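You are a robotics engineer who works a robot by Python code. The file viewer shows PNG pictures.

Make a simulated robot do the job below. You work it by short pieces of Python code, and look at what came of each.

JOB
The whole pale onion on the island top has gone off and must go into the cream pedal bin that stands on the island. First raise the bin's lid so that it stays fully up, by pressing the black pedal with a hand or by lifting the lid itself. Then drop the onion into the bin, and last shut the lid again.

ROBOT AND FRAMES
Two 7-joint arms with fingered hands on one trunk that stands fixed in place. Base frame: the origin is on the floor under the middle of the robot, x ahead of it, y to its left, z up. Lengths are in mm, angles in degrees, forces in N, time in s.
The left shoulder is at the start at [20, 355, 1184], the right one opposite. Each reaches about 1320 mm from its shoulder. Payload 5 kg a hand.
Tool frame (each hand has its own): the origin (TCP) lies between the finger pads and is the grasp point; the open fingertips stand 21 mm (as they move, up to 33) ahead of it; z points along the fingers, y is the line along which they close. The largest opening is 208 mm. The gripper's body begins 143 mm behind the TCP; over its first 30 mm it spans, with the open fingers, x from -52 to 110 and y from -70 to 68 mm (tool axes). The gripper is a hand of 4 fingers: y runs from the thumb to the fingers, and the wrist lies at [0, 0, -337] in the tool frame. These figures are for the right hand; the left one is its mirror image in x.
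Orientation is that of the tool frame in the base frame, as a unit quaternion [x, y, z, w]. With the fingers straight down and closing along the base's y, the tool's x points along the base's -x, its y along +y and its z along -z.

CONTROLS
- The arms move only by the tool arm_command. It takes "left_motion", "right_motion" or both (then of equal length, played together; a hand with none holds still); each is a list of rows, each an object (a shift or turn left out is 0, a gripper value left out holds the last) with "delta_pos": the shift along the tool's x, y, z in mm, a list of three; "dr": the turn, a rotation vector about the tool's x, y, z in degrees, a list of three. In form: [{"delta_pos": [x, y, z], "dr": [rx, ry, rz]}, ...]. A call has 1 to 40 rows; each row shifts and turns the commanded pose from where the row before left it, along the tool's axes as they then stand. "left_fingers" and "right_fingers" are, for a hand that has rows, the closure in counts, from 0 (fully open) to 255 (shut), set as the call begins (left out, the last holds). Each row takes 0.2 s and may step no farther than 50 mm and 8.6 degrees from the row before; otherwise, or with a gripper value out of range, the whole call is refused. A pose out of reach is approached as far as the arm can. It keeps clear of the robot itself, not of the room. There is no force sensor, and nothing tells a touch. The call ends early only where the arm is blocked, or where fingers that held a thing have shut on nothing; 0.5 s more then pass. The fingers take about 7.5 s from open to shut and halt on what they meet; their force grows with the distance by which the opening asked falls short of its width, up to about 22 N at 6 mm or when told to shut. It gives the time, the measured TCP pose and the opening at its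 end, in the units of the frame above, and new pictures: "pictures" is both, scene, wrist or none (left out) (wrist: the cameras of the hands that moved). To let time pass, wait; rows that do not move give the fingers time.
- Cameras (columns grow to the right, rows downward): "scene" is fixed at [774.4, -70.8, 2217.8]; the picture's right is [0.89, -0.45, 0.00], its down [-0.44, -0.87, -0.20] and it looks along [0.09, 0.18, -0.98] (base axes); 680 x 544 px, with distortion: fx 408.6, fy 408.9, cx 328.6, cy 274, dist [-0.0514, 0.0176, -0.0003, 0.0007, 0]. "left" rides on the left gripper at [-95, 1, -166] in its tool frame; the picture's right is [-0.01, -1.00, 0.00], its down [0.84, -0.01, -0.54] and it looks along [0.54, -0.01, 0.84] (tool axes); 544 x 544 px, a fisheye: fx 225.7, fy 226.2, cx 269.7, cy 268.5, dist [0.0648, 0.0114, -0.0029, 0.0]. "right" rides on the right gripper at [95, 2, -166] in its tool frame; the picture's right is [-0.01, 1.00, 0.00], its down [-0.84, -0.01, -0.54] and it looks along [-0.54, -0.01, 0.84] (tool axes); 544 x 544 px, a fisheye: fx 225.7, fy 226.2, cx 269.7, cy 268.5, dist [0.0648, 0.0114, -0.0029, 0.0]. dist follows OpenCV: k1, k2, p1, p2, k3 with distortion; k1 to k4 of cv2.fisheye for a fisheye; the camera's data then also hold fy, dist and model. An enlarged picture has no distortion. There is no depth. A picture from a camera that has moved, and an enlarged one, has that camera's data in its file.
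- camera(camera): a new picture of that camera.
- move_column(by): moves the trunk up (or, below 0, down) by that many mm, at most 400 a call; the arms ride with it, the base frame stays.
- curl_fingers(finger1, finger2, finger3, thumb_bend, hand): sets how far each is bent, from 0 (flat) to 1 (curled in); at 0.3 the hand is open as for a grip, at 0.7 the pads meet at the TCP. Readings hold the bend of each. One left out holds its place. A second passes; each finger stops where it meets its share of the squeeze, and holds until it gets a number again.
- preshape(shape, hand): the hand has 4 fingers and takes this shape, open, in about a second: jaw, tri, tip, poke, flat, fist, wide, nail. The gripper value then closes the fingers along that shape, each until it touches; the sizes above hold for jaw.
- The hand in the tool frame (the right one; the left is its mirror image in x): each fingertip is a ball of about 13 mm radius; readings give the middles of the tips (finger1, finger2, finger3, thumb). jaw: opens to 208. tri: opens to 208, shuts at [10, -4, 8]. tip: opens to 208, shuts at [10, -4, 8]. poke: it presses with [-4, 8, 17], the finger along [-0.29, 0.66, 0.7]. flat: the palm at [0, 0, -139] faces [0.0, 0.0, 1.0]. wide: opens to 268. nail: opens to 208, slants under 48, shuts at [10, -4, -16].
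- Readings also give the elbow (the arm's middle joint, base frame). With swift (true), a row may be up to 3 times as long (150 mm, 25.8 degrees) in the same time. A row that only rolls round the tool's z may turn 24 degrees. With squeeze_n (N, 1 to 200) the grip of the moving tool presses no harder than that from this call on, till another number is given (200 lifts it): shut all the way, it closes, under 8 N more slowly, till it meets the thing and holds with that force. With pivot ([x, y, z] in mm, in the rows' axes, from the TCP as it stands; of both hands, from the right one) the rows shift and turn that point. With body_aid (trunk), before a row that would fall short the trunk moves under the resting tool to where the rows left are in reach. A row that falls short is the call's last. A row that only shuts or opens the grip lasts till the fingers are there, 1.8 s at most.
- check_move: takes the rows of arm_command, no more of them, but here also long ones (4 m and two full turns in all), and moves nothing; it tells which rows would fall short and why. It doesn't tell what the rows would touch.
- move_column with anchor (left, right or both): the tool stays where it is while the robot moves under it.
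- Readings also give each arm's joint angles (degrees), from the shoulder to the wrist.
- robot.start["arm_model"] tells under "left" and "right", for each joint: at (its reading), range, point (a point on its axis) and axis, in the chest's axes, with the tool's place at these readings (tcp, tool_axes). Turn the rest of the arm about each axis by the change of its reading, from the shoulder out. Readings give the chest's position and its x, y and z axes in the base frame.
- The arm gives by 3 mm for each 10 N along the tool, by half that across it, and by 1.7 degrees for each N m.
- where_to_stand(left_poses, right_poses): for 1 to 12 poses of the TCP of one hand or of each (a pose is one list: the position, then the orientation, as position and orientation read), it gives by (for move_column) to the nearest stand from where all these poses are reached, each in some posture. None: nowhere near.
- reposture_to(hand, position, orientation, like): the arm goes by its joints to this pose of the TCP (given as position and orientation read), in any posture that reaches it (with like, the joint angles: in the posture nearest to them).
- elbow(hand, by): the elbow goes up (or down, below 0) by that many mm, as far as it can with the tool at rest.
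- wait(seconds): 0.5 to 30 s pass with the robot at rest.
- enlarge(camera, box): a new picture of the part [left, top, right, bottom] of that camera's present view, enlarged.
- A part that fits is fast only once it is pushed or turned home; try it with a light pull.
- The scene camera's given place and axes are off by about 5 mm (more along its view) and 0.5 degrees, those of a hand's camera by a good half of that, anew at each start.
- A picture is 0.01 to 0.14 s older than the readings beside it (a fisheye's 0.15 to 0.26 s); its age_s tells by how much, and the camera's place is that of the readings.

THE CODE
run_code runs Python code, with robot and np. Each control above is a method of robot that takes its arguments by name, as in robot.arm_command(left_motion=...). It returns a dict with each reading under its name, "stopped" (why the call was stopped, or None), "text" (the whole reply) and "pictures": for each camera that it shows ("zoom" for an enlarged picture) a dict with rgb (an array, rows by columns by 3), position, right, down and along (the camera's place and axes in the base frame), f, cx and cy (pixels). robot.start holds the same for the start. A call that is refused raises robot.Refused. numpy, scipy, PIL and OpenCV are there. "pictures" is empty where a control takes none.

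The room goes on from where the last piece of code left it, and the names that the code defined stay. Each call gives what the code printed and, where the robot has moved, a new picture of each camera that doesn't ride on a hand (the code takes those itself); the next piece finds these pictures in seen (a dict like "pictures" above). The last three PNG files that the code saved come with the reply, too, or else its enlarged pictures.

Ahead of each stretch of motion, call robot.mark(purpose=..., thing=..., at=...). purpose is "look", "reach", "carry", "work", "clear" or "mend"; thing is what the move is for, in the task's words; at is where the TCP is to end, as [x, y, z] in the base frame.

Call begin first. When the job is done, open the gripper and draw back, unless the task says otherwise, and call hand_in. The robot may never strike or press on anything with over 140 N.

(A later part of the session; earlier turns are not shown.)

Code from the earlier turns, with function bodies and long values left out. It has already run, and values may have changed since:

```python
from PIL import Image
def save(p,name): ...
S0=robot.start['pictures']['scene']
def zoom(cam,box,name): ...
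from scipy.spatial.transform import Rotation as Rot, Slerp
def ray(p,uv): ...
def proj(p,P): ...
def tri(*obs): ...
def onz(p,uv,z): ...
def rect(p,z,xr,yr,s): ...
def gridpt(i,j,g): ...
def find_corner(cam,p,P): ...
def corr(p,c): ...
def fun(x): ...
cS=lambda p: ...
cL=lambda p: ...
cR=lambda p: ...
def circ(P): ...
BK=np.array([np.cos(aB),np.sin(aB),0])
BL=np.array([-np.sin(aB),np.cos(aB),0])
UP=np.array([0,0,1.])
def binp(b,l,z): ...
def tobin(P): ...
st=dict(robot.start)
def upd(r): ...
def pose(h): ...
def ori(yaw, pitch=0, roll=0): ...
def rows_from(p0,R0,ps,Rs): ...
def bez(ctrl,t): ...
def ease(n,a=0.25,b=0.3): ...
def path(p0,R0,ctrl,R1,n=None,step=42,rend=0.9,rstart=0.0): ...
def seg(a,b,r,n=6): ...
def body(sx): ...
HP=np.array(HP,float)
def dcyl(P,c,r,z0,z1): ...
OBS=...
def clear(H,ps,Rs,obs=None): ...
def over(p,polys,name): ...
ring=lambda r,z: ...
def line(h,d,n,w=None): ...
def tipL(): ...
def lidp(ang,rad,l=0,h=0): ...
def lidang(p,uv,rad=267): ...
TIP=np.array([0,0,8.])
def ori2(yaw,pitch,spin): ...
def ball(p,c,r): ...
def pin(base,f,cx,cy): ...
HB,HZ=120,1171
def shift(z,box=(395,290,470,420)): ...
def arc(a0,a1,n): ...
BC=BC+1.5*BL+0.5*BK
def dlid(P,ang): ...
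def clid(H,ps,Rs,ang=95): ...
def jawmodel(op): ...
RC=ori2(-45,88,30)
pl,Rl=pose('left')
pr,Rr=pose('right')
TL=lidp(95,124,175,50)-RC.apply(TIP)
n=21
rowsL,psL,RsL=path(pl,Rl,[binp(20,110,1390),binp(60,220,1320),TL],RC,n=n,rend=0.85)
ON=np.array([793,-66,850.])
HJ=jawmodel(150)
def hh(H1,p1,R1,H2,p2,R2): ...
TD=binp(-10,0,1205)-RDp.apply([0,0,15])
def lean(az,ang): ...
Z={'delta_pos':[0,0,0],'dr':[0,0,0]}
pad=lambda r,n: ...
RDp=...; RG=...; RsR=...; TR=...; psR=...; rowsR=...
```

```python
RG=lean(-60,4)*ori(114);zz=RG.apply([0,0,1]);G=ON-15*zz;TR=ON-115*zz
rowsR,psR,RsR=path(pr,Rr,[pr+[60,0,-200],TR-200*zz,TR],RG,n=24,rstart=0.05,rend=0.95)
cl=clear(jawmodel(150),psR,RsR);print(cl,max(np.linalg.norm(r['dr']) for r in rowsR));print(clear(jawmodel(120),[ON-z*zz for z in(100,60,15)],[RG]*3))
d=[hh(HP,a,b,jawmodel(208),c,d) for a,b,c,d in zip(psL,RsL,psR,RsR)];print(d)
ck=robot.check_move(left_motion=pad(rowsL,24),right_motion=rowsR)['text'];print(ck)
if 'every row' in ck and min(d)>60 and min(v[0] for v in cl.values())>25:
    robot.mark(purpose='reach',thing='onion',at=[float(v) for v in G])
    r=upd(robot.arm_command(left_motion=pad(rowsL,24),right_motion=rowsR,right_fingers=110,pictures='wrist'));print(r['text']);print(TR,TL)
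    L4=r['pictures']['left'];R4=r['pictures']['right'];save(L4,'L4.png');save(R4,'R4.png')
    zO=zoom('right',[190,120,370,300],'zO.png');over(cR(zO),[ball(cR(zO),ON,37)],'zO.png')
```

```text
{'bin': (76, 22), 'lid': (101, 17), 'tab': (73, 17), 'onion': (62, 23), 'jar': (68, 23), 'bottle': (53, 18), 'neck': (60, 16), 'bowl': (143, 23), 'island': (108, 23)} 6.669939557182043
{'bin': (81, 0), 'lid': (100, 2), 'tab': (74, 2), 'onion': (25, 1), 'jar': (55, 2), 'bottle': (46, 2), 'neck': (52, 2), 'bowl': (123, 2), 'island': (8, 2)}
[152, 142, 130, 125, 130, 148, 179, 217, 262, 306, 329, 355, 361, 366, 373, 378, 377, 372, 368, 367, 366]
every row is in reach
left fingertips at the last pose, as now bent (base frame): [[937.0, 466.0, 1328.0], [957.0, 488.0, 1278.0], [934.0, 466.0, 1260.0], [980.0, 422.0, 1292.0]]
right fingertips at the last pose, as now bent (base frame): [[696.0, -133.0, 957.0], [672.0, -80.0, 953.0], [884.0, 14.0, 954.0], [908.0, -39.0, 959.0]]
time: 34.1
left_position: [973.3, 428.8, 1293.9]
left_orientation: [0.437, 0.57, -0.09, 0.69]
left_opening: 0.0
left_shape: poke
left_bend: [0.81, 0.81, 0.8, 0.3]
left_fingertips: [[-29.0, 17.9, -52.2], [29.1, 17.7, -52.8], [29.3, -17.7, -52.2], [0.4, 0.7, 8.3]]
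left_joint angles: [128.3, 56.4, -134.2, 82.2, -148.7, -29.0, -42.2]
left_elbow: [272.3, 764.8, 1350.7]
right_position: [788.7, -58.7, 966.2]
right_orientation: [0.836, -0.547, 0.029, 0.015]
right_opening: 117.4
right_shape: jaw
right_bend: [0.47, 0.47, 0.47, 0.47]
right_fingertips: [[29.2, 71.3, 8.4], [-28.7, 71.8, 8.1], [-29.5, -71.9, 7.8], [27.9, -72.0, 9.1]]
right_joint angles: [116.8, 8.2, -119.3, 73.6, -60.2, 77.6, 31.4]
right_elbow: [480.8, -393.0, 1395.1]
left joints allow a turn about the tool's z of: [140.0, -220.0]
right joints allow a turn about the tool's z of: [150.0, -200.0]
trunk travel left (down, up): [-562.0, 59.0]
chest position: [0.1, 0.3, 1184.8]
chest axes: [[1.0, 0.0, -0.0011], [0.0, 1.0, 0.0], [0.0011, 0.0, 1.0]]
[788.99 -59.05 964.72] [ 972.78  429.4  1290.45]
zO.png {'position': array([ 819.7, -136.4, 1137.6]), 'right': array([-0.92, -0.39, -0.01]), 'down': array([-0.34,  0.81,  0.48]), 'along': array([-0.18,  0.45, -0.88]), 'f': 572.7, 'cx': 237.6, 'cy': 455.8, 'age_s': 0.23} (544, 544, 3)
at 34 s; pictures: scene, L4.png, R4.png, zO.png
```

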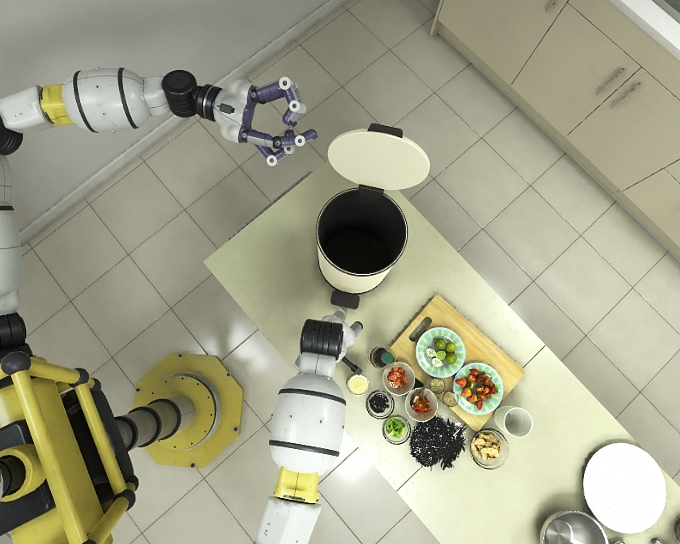

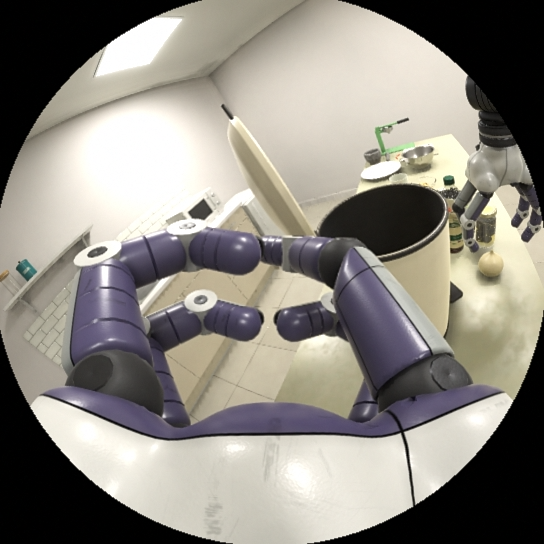

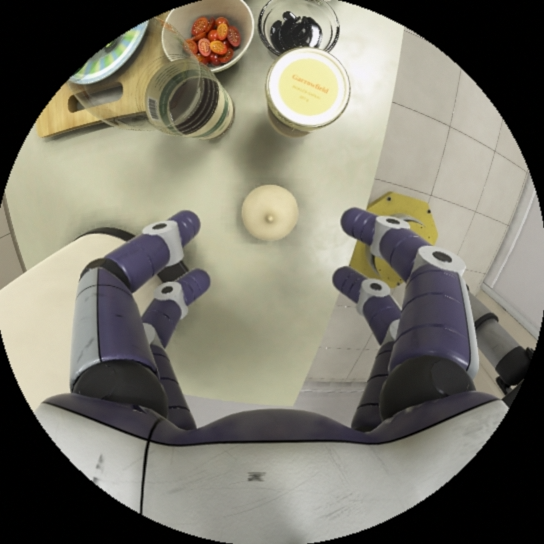

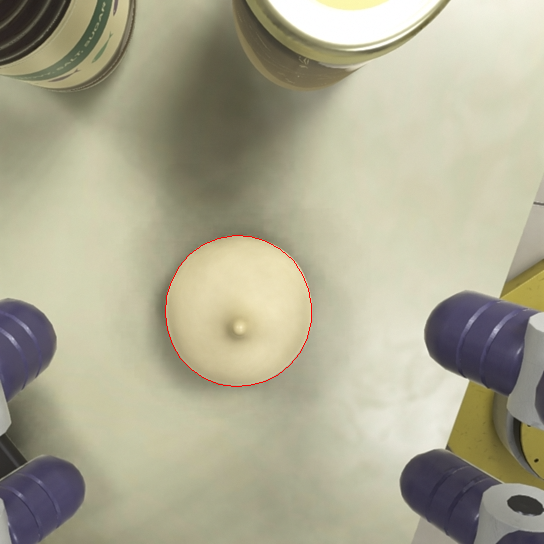

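```python
G=ON-4*zz;p,R=pose('right')
rows,ps,Rs=path(p,R,[G],RG,n=6)
robot.mark(purpose='reach',thing='onion',at=[float(v) for v in G])
r=upd(robot.arm_command(right_motion=rows,right_fingers=130));print(r['stopped'],G,st['right_position'],st['right_opening'])
r=upd(robot.arm_command(right_motion=[Z],right_fingers=255,squeeze_n=14));print(r['text'])
R5=robot.camera(camera='right')['pictures']['right'];save(R5,'R5.png');zL5=zoom('left',[440,190,540,290],'zL5.png')
```

```text
None [792.86 -65.76 853.99] [793.5, -66.2, 852.2] 101.6
time: 38.5
left_position: [973.6, 428.9, 1293.6]
left_orientation: [0.437, 0.57, -0.09, 0.69]
left_opening: 0.0
left_shape: poke
left_bend: [0.81, 0.81, 0.8, 0.3]
left_fingertips: [[-29.0, 17.9, -52.2], [29.1, 17.7, -52.8], [29.3, -17.7, -52.2], [0.4, 0.7, 8.3]]
left_joint angles: [128.3, 56.4, -134.2, 82.1, -148.7, -29.0, -42.2]
left_elbow: [272.3, 764.8, 1350.7]
right_position: [793.7, -65.3, 851.7]
right_orientation: [0.839, -0.543, 0.033, 0.016]
right_opening: 45.7
right_shape: jaw
right_bend: [0.61, 0.62, 0.62, 0.61]
right_fingertips: [[28.6, 37.0, 7.8], [-28.3, 34.6, 8.2], [-29.1, -32.6, 8.2], [29.4, -33.7, 7.4]]
right_joint angles: [110.7, 7.8, -123.0, 75.4, -64.7, 70.3, 33.1]
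right_elbow: [505.2, -392.7, 1343.6]
right joints allow a turn about the tool's z of: [150.0, -200.0]
trunk travel left (down, up): [-562.0, 59.0]
chest position: [0.3, 0.3, 1184.9]
chest axes: [[1.0, 0.0, -0.0013], [0.0, 1.0, 0.0], [0.0013, 0.0, 1.0]]
zL5.png {'position': array([ 824.7,  509.8, 1380.2]), 'right': array([-0.63, -0.61, -0.49]), 'down': array([-0.11,  0.69, -0.72]), 'along': array([ 0.77, -0.4 , -0.5 ]), 'f': 236.5, 'cx': 36.8, 'cy': 506.9, 'age_s': 0.187} (544, 544, 3)
at 38 s; pictures: scene, R5.png, zL5.png
```

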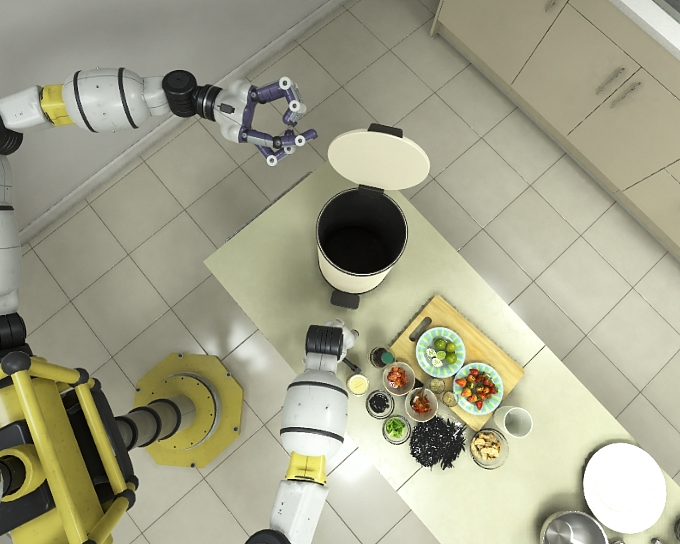

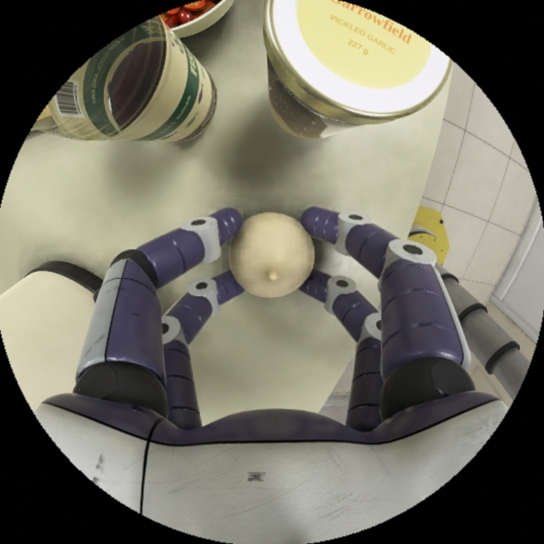

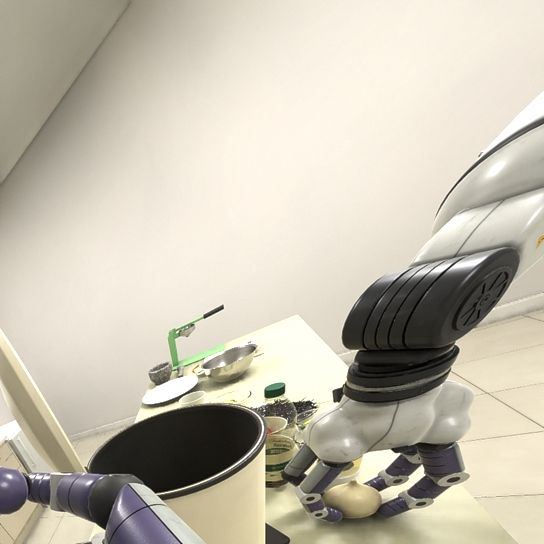

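```python
def dwall(P):
    B=tobin(P);dr=np.abs(np.hypot(B[:,0],B[:,1])-117)-6;dz=B[:,2]-1173
    return np.hypot(np.maximum(dr,0),np.maximum(dz,0))
def cwall(H,ps,Rs): return [round((dwall(p+R.apply(H[:,:3]))-H[:,3]).min()) for p,R in zip(ps,Rs)]
HO=np.vstack([jawmodel(50),jawmodel(120)[[i for i,s in enumerate(jawmodel(120)) if s[2]<-40]],[[0,0,2,38]]])
RDp=ori(38,42);TD=binp(-10,0,1205);p,R=pose('right')
rows,ps,Rs=path(p,R,[p+[-12,12,330],TD+[-150,-160,170],TD],RDp,rstart=0.2,rend=0.92,step=38)
obs={k:OBS[k] for k in('jar','bottle','neck','bowl')}
cw=cwall(HO,ps,Rs);cd=clid(HO,ps,Rs);cl=clear(HO,ps,Rs,obs);print(len(rows),cw,cd,cl,cwall(jawmodel(130),[TD],[RDp]),clid(jawmodel(130),[TD],[RDp]))
ck=robot.check_move(right_motion=rows)['text'];print(ck)
if 'every row' in ck and min(cw)>22 and min(cd)>30 and min(v[0] for v in cl.values())>25:
    robot.mark(purpose='carry',thing='onion',at=[float(v) for v in TD])
    r=upd(robot.arm_command(right_motion=rows,pictures='wrist'));print(r['text']);save(r['pictures']['right'],'R6.png');print(tobin(pose('right')[0]))
    zS5=zoom('scene',[280,130,460,310],'zS5.png');zL6=zoom('left',[200,80,480,360],'zL6.png')
```

```text
23 [81, 81, 81, 80, 78, 76, 76, 78, 79, 81, 87, 74, 71, 75, 66, 53, 36, 29, 29, 31, 31, 31, 28] [344, 345, 346, 348, 349, 344, 332, 325, 322, 322, 323, 317, 301, 278, 248, 215, 178, 147, 122, 104, 90, 82, 77] {'jar': (46, 0), 'bottle': (41, 0), 'neck': (52, 0), 'bowl': (121, 0)} [11] [68]
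every row is in reach
right fingertips at the last pose, as now bent (base frame): [[960.0, 184.0, 1180.0], [995.0, 209.0, 1219.0], [1037.0, 155.0, 1219.0], [1003.0, 128.0, 1179.0]]
time: 43.6
left_position: [973.5, 428.8, 1293.7]
left_orientation: [0.437, 0.57, -0.09, 0.69]
left_opening: 0.0
left_shape: poke
left_bend: [0.81, 0.81, 0.8, 0.3]
left_fingertips: [[-29.0, 17.9, -52.2], [29.1, 17.7, -52.8], [29.3, -17.7, -52.2], [0.4, 0.7, 8.3]]
left_joint angles: [128.2, 56.4, -134.2, 82.2, -148.7, -29.0, -42.3]
left_elbow: [275.9, 765.0, 1351.1]
right_position: [996.0, 164.1, 1205.2]
right_orientation: [-0.305, 0.883, 0.117, 0.336]
right_opening: 45.7
right_shape: jaw
right_bend: [0.61, 0.62, 0.62, 0.61]
right_fingertips: [[28.6, 37.0, 7.8], [-28.3, 34.6, 8.2], [-29.1, -32.6, 8.2], [29.5, -35.4, 8.0]]
right_joint angles: [120.8, -4.4, -118.8, 47.9, -52.6, 49.1, 98.1]
right_elbow: [465.5, -287.0, 1427.8]
right joints allow a turn about the tool's z of: [80.0, -270.0]
trunk travel left (down, up): [-562.0, 59.0]
chest position: [0.6, 0.4, 1185.0]
chest axes: [[1.0, 0.0, -0.0012], [0.0, 1.0, 0.0001], [0.0012, -0.0001, 1.0]]
[ -10.73   -1.38 1205.2 ]
zS5.png {'position': array([ 774.4,  -70.8, 2217.8]), 'right': array([ 0.89, -0.45,  0.  ]), 'down': array([-0.44, -0.87, -0.2 ]), 'along': array([ 0.09,  0.18, -0.98]), 'f': 1227.4, 'cx': 214.2, 'cy': 436.5, 'age_s': 0.087} (545, 680, 3)
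zL6.png {'position': array([ 824.6,  509.7, 1380.2]), 'right': array([-0.63, -0.61, -0.49]), 'down': array([-0.11,  0.69, -0.72]), 'along': array([ 0.77, -0.4 , -0.5 ]), 'f': 201.1, 'cx': 112.5, 'cy': 431.2, 'age_s': 0.172} (544, 544, 3)
at 44 s; pictures: scene, R6.png, zS5.png, zL6.png
```

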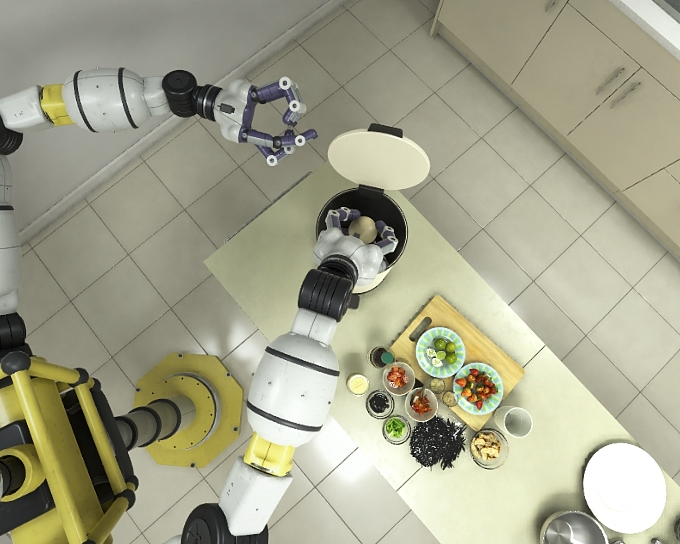

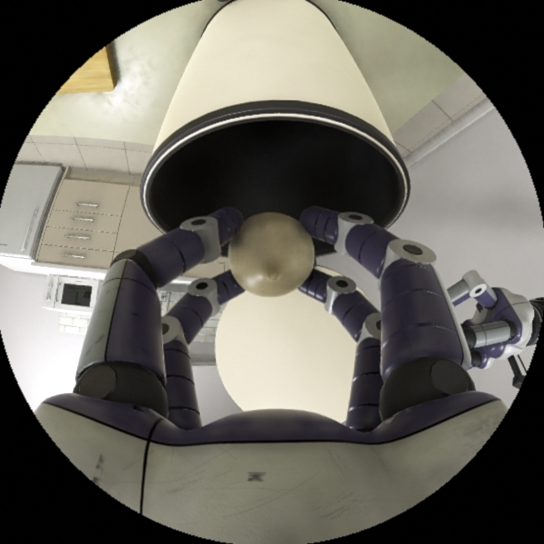

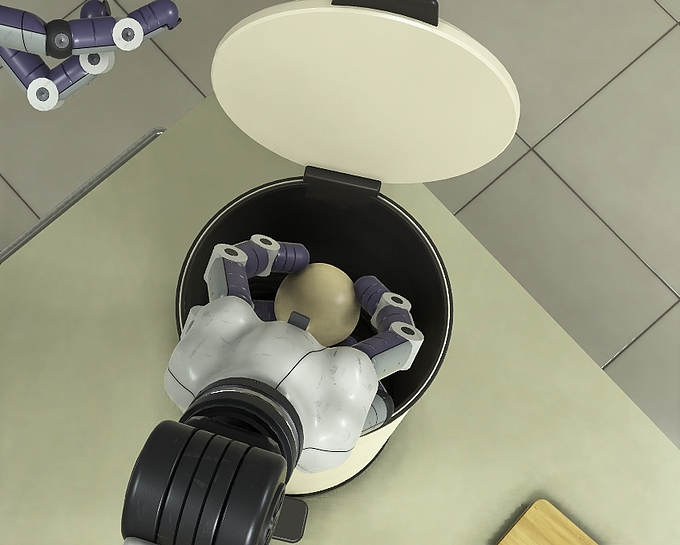

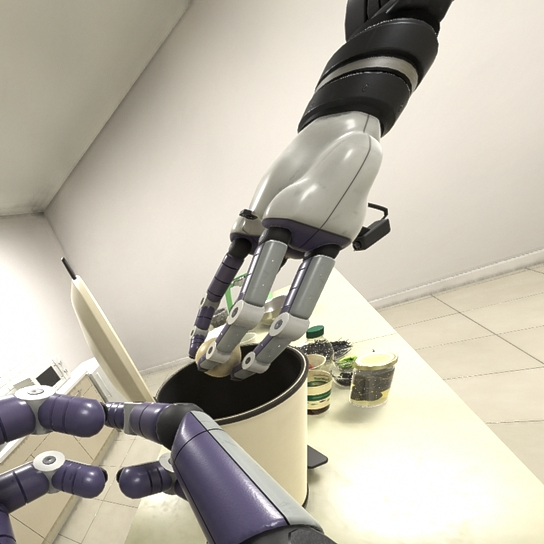

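```python
robot.mark(purpose='clear',thing='onion',at=[float(v) for v in TD])
r=upd(robot.arm_command(right_motion=[Z],right_fingers=130,pictures='wrist'));print(r['stopped'],st['right_opening'],st['time']);save(r['pictures']['right'],'R7.png')
zS5=zoom('scene',[280,130,460,310],'zS5.png');zL6=zoom('left',[200,90,380,270],'zL6.png')
```

```text
None 102.0 44.7
zS5.png {'position': array([ 774.4,  -70.8, 2217.8]), 'right': array([ 0.89, -0.45,  0.  ]), 'down': array([-0.44, -0.87, -0.2 ]), 'along': array([ 0.09,  0.18, -0.98]), 'f': 1227.4, 'cx': 214.2, 'cy': 436.5, 'age_s': 0.1} (545, 680, 3)
zL6.png {'position': array([ 824.6,  509.8, 1380.1]), 'right': array([-0.63, -0.61, -0.49]), 'down': array([-0.11,  0.69, -0.72]), 'along': array([ 0.77, -0.4 , -0.5 ]), 'f': 526.2, 'cx': 205.2, 'cy': 540.2, 'age_s': 0.185} (544, 544, 3)
at 45 s; pictures: scene, R7.png, zS5.png, zL6.png
```

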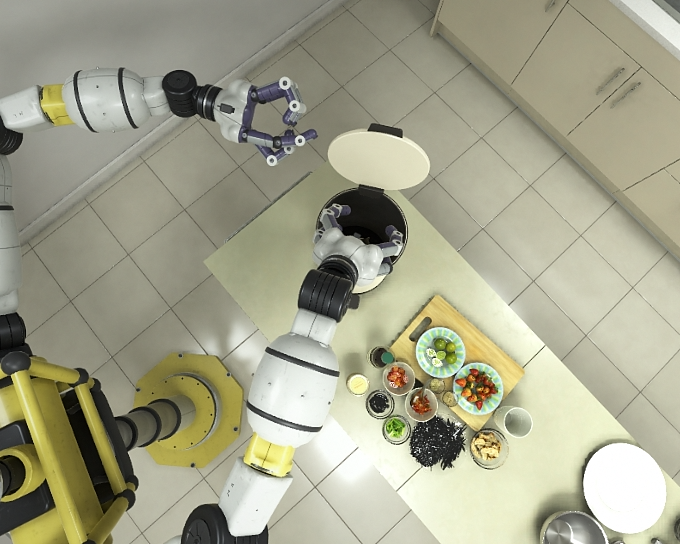

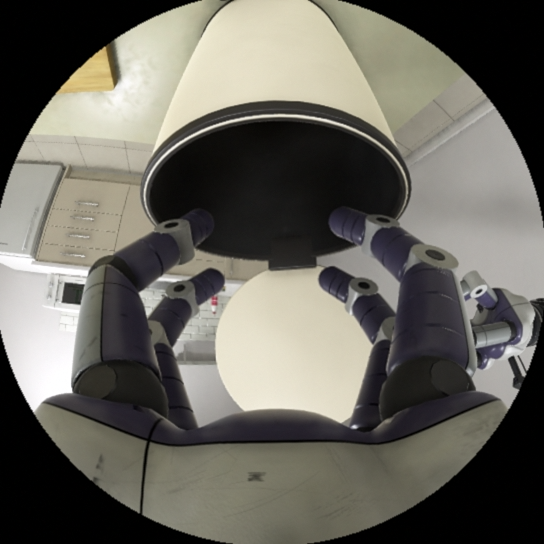

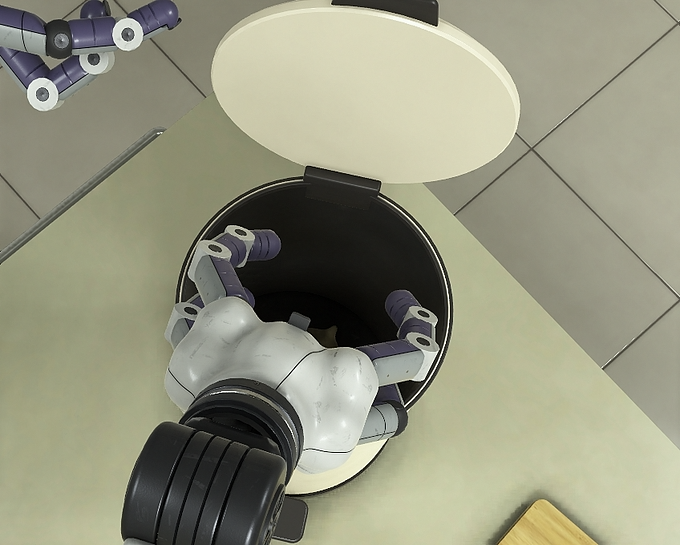

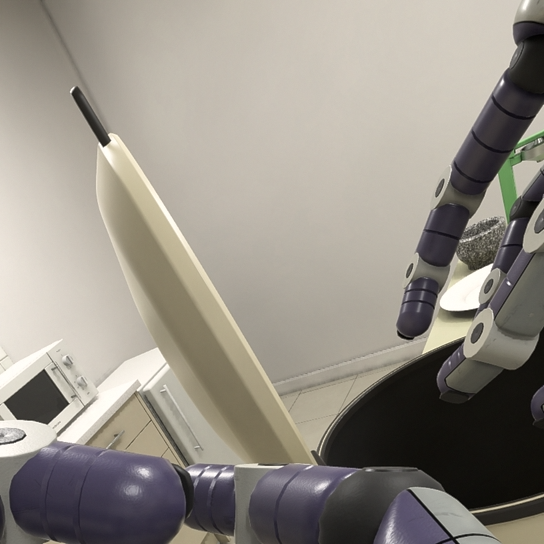

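```python
p,R=pose('right');TE=np.array([690,-150,1330.]);RE=ori(20,35)
rowsR,psR,RsR=path(p,R,[p+[-70,-65,150],TE],RE,n=15,rstart=0.2)
pl,Rl=pose('left');TL=lidp(95,124,98,64)-Rl.apply(TIP)
rL,psL,RsL=path(pl,Rl,[lidp(95,124,150,68)-Rl.apply(TIP),TL],Rl,n=7);rowsL=[Z]*8+rL
cw=cwall(jawmodel(105),psR,RsR);cd=clid(HP,psL,RsL);print(cw,cd,max(np.linalg.norm(r['delta_pos']) for r in rowsR))
ck=robot.check_move(left_motion=rowsL,right_motion=rowsR)['text'];print(ck)
if 'every row' in ck and min(cw)>12 and min(cd)>2:
    robot.mark(purpose='clear',thing='onion',at=[float(v) for v in TE])
    r=upd(robot.arm_command(left_motion=rowsL,right_motion=rowsR));print(r['stopped'],st['right_position'],tobin(tipL()))
    zS5=zoom('scene',[270,100,460,290],'zS5.png');zL6=zoom('left',[180,90,400,310],'zL6.png')
    over(cL(zL6),[[lidp(95,120+125*np.cos(t),125*np.sin(t),2) for t in np.linspace(0,6.283,60)]],'zL6.png')
```

```text
[20, 23, 32, 51, 73, 96, 123, 153, 180, 205, 234, 258, 277, 291, 297] [49, 45, 37, 26, 15, 7, 3] 42.54464199180529
every row is in reach
left fingertips at the last pose, as now bent (base frame): [[1005.0, 429.0, 1324.0], [1024.0, 451.0, 1274.0], [1002.0, 429.0, 1255.0], [1047.0, 387.0, 1288.0]]
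right fingertips at the last pose, as now bent (base frame): [[649.0, -96.0, 1306.0], [694.0, -81.0, 1339.0], [737.0, -199.0, 1339.0], [693.0, -216.0, 1304.0]]
None [692.3, -148.9, 1329.9] [ 194.6    99.62 1287.84]
zS5.png {'position': array([ 774.4,  -70.8, 2217.8]), 'right': array([ 0.89, -0.45,  0.  ]), 'down': array([-0.44, -0.87, -0.2 ]), 'along': array([ 0.09,  0.18, -0.98]), 'f': 1159.2, 'cx': 235.3, 'cy': 499.5, 'age_s': 0.073} (545, 680, 3)
zL6.png {'position': array([ 892.7,  475.4, 1375.2]), 'right': array([-0.63, -0.61, -0.49]), 'down': array([-0.11,  0.69, -0.72]), 'along': array([ 0.77, -0.4 , -0.5 ]), 'f': 424.9, 'cx': 213.6, 'cy': 454.4, 'age_s': 0.191} (544, 544, 3)
at 48 s; pictures: scene, zS5.png, zL6.png
```

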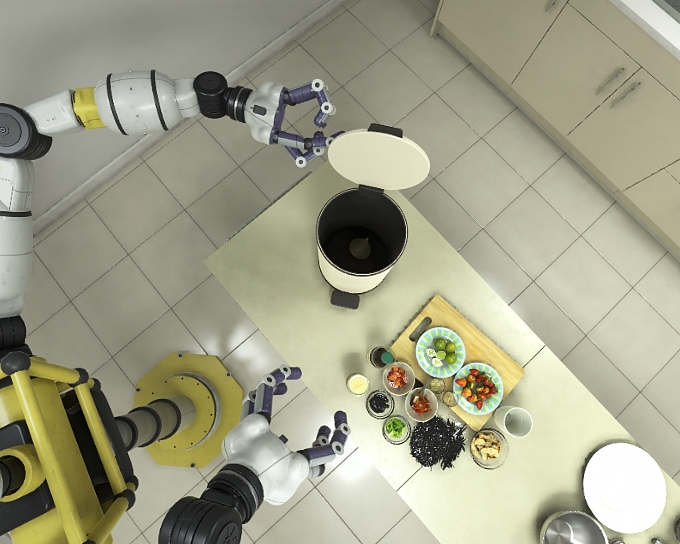

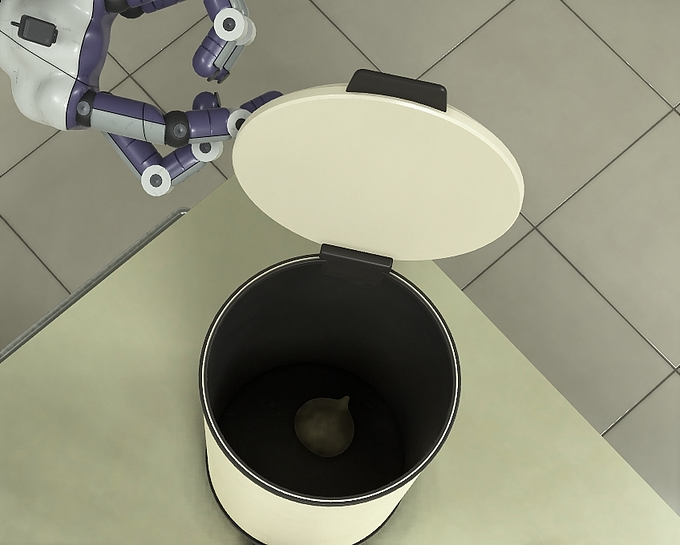

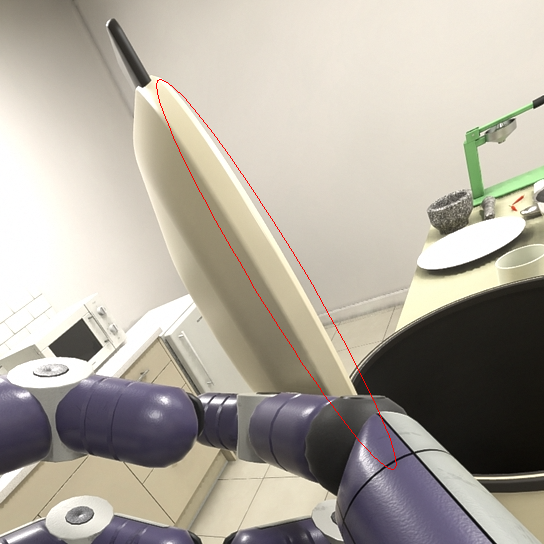

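```python
pl,Rl=pose('left')
ps=[lidp(a,124,100,h)-Rl.apply(TIP) for a,h in[(95,56),(92,53),(88,52),(84,52),(80,52),(76,52)]]
print([clid(HP,[ps[-1]],[Rl],a)[0] for a in range(76,-1,-4)],cwall(HP,ps,[Rl]*6))
rows=rows_from(pl,Rl,ps,[Rl]*6)
robot.mark(purpose='work',thing="bin's lid",at=[float(v) for v in ps[-1]])
r=upd(robot.arm_command(left_motion=rows,pictures='wrist'));print(r['stopped'],tobin(tipL()));save(r['pictures']['left'],'L8.png')
zS5=zoom('scene',[270,130,460,320],'zS5.png');R8=robot.camera(camera='right')['pictures']['right'];save(R8,'R8.png')
```

```text
[-2, 4, 10, 16, 21, 26, 32, 35, 37, 38, 40, 43, 46, 48, 51, 54, 58, 61, 64, 67] [87, 84, 81, 79, 77, 75]
None [ 140.95   97.27 1302.53]
zS5.png {'position': array([ 774.4,  -70.8, 2217.8]), 'right': array([ 0.89, -0.45,  0.  ]), 'down': array([-0.44, -0.87, -0.2 ]), 'along': array([ 0.09,  0.18, -0.98]), 'f': 1162.9, 'cx': 235.1, 'cy': 413.6, 'age_s': 0.1} (545, 680, 3)
at 51 s; pictures: scene, L8.png, zS5.png, R8.png
```

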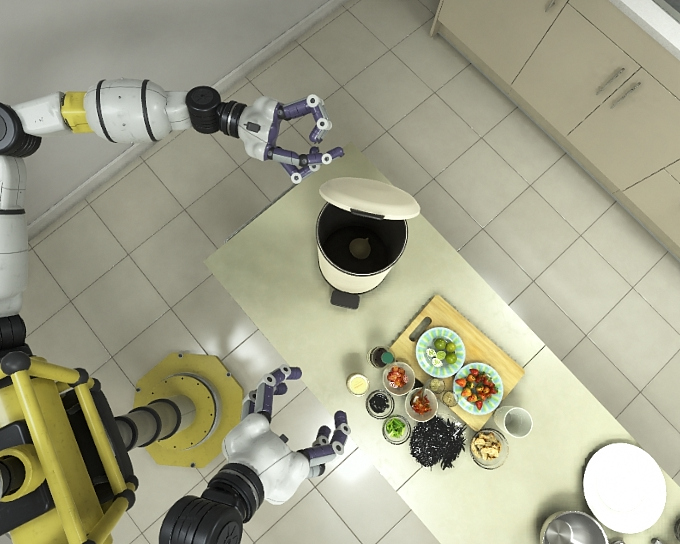

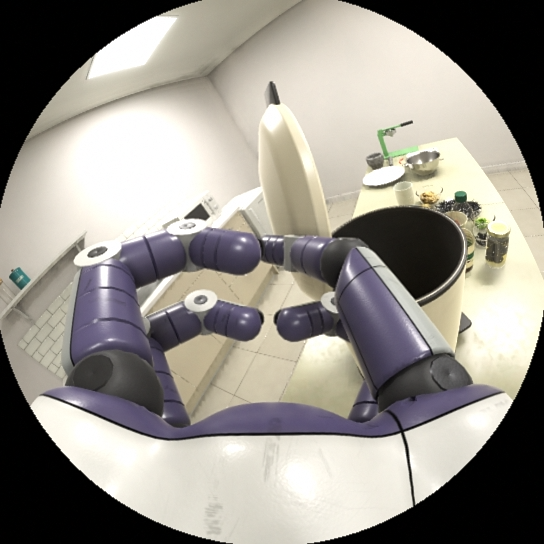

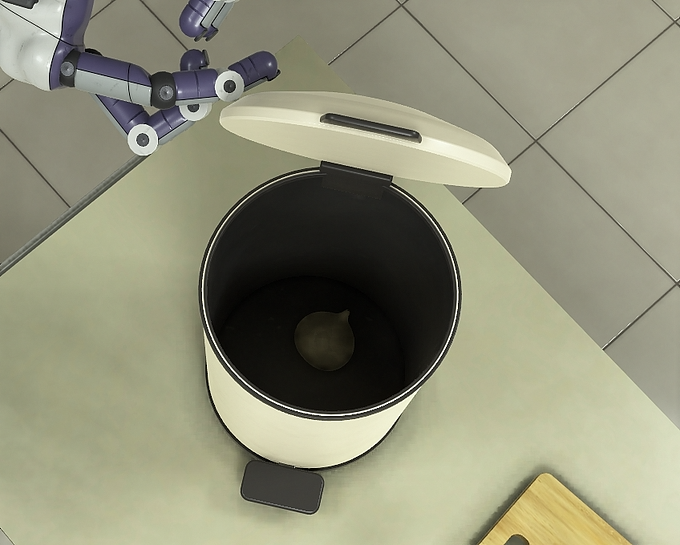

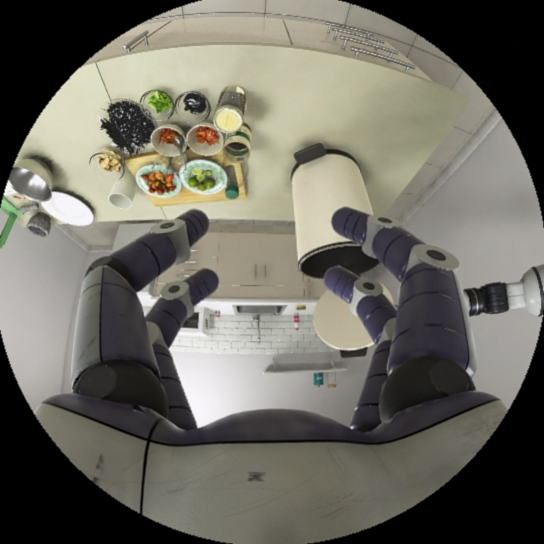

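```python
pl,Rl=pose('left');TE=pl-150*Rl.apply([0,0,1])+20*UP
rows,ps,Rs=path(pl,Rl,[TE],Rl,n=7)
ck=robot.check_move(left_motion=rows)['text'];print(ck)
if 'every row' in ck:
    robot.mark(purpose='clear',thing="bin's lid",at=[float(v) for v in TE])
    r=upd(robot.arm_command(left_motion=rows,right_motion=[Z]*7,right_fingers=0));print(r['text'])
z9=zoom('scene',[290,170,440,320],'z9.png');zL9=zoom('left',[280,140,460,320],'zL9.png')
S9=robot.camera(camera='scene')['pictures']['scene']
Image.fromarray(np.hstack([np.asarray(p['rgb'])[160:490,290:560] for p in(S0,S9)]).astype(np.uint8)).resize((1080,660)).save('cmp.png')
```

```text
every row is in reach
left fingertips at the last pose, as now bent (base frame): [[865.0, 493.0, 1364.0], [885.0, 515.0, 1314.0], [862.0, 494.0, 1296.0], [908.0, 450.0, 1328.0]]
time: 53.7
left_position: [902.1, 453.6, 1329.7]
left_orientation: [0.436, 0.571, -0.088, 0.69]
left_opening: 0.0
left_shape: poke
left_bend: [0.81, 0.81, 0.8, 0.3]
left_fingertips: [[-29.0, 17.9, -52.2], [29.1, 17.7, -52.8], [29.3, -17.7, -52.2], [-0.2, -0.1, 9.3]]
left_joint angles: [141.1, 62.8, -142.2, 90.8, -154.6, -27.7, -36.2]
left_elbow: [204.3, 793.8, 1363.9]
right_position: [692.4, -149.5, 1331.1]
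right_orientation: [-0.163, 0.939, 0.052, 0.298]
right_opening: 206.8
right_shape: jaw
right_bend: [0.3, 0.3, 0.3, 0.3]
right_fingertips: [[28.9, 115.9, 8.3], [-29.3, 116.3, 7.9], [-28.3, -118.0, 8.2], [29.9, -116.7, 8.3]]
right_joint angles: [151.2, 33.2, -116.7, 104.3, -64.1, 64.9, 134.6]
right_elbow: [251.4, -605.6, 1567.9]
left joints allow a turn about the tool's z of: [140.0, -210.0]
right joints allow a turn about the tool's z of: [50.0, -310.0]
trunk travel left (down, up): [-562.0, 59.0]
chest position: [0.6, 0.5, 1185.4]
chest axes: [[1.0, -0.0001, -0.0012], [0.0001, 1.0, 0.0001], [0.0012, -0.0001, 1.0]]
z9.png {'position': array([ 774.4,  -70.8, 2217.8]), 'right': array([ 0.89, -0.45,  0.  ]), 'down': array([-0.44, -0.87, -0.2 ]), 'along': array([ 0.09,  0.18, -0.98]), 'f': 1478.5, 'cx': 207.3, 'cy': 378.2, 'age_s': 0.089} (545, 680, 3)
zL9.png {'position': array([ 754. ,  537.8, 1418.5]), 'right': array([-0.63, -0.61, -0.49]), 'down': array([-0.11,  0.69, -0.72]), 'along': array([ 0.77, -0.4 , -0.5 ]), 'f': 484.5, 'cx': -22.6, 'cy': 393.2, 'age_s': 0.174} (544, 544, 3)
at 54 s; pictures: scene, z9.png, zL9.png, cmp.png
```

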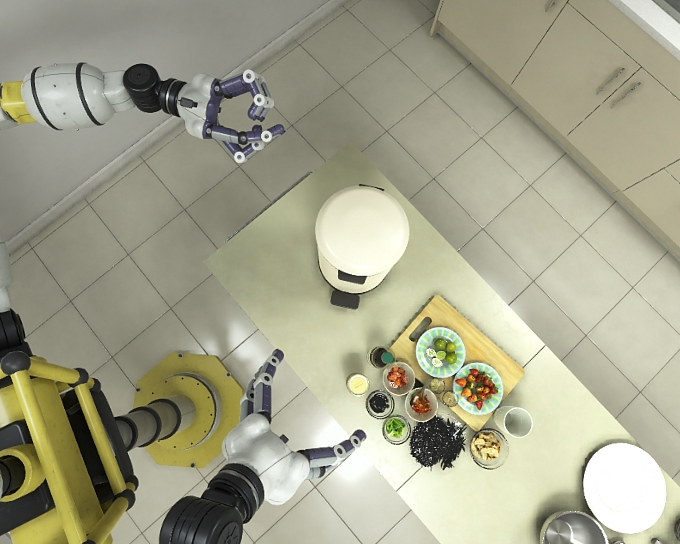

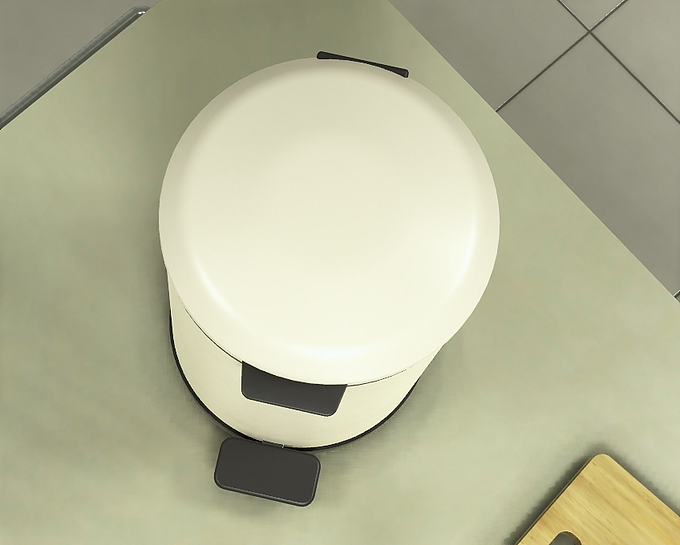

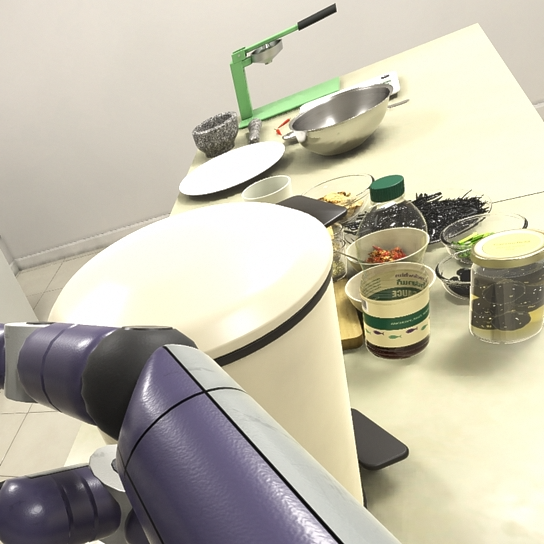

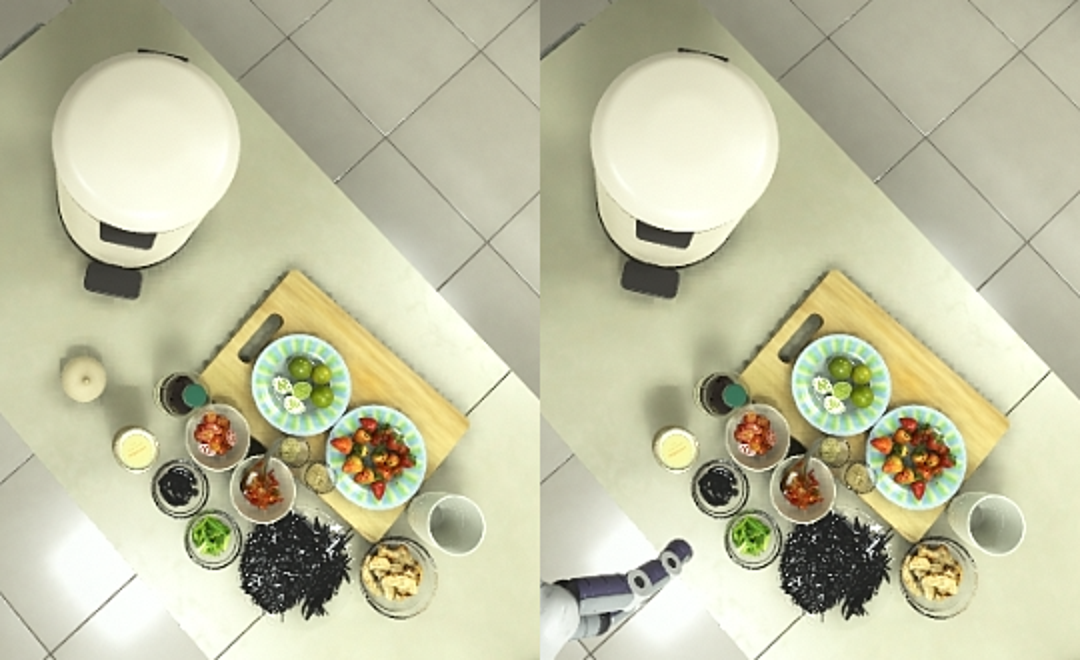

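```python
robot.mark(purpose='clear',thing="bin's lid",at=[float(v) for v in pose('left')[0]])
r=upd(robot.preshape(shape='jaw',hand='left'));print(r['stopped'],st['left_opening'],st['right_opening'])
```

```text
None 202.4 206.8
at 55 s; pictures: scene
```

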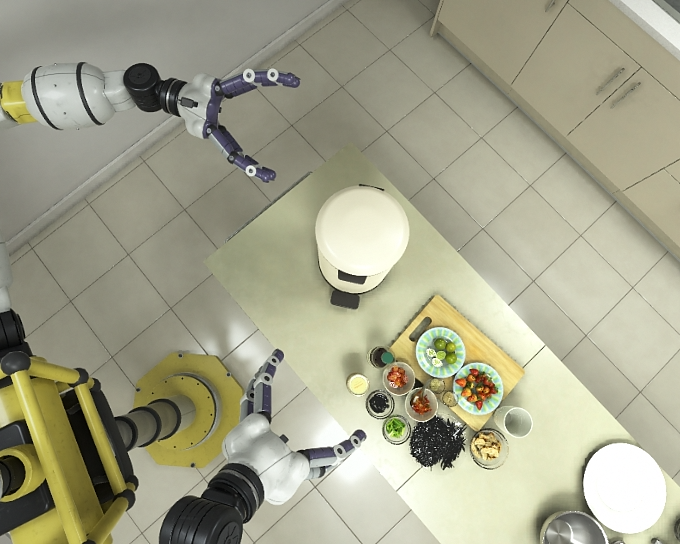

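Request:
hand_in()

```text
Handed in.
```

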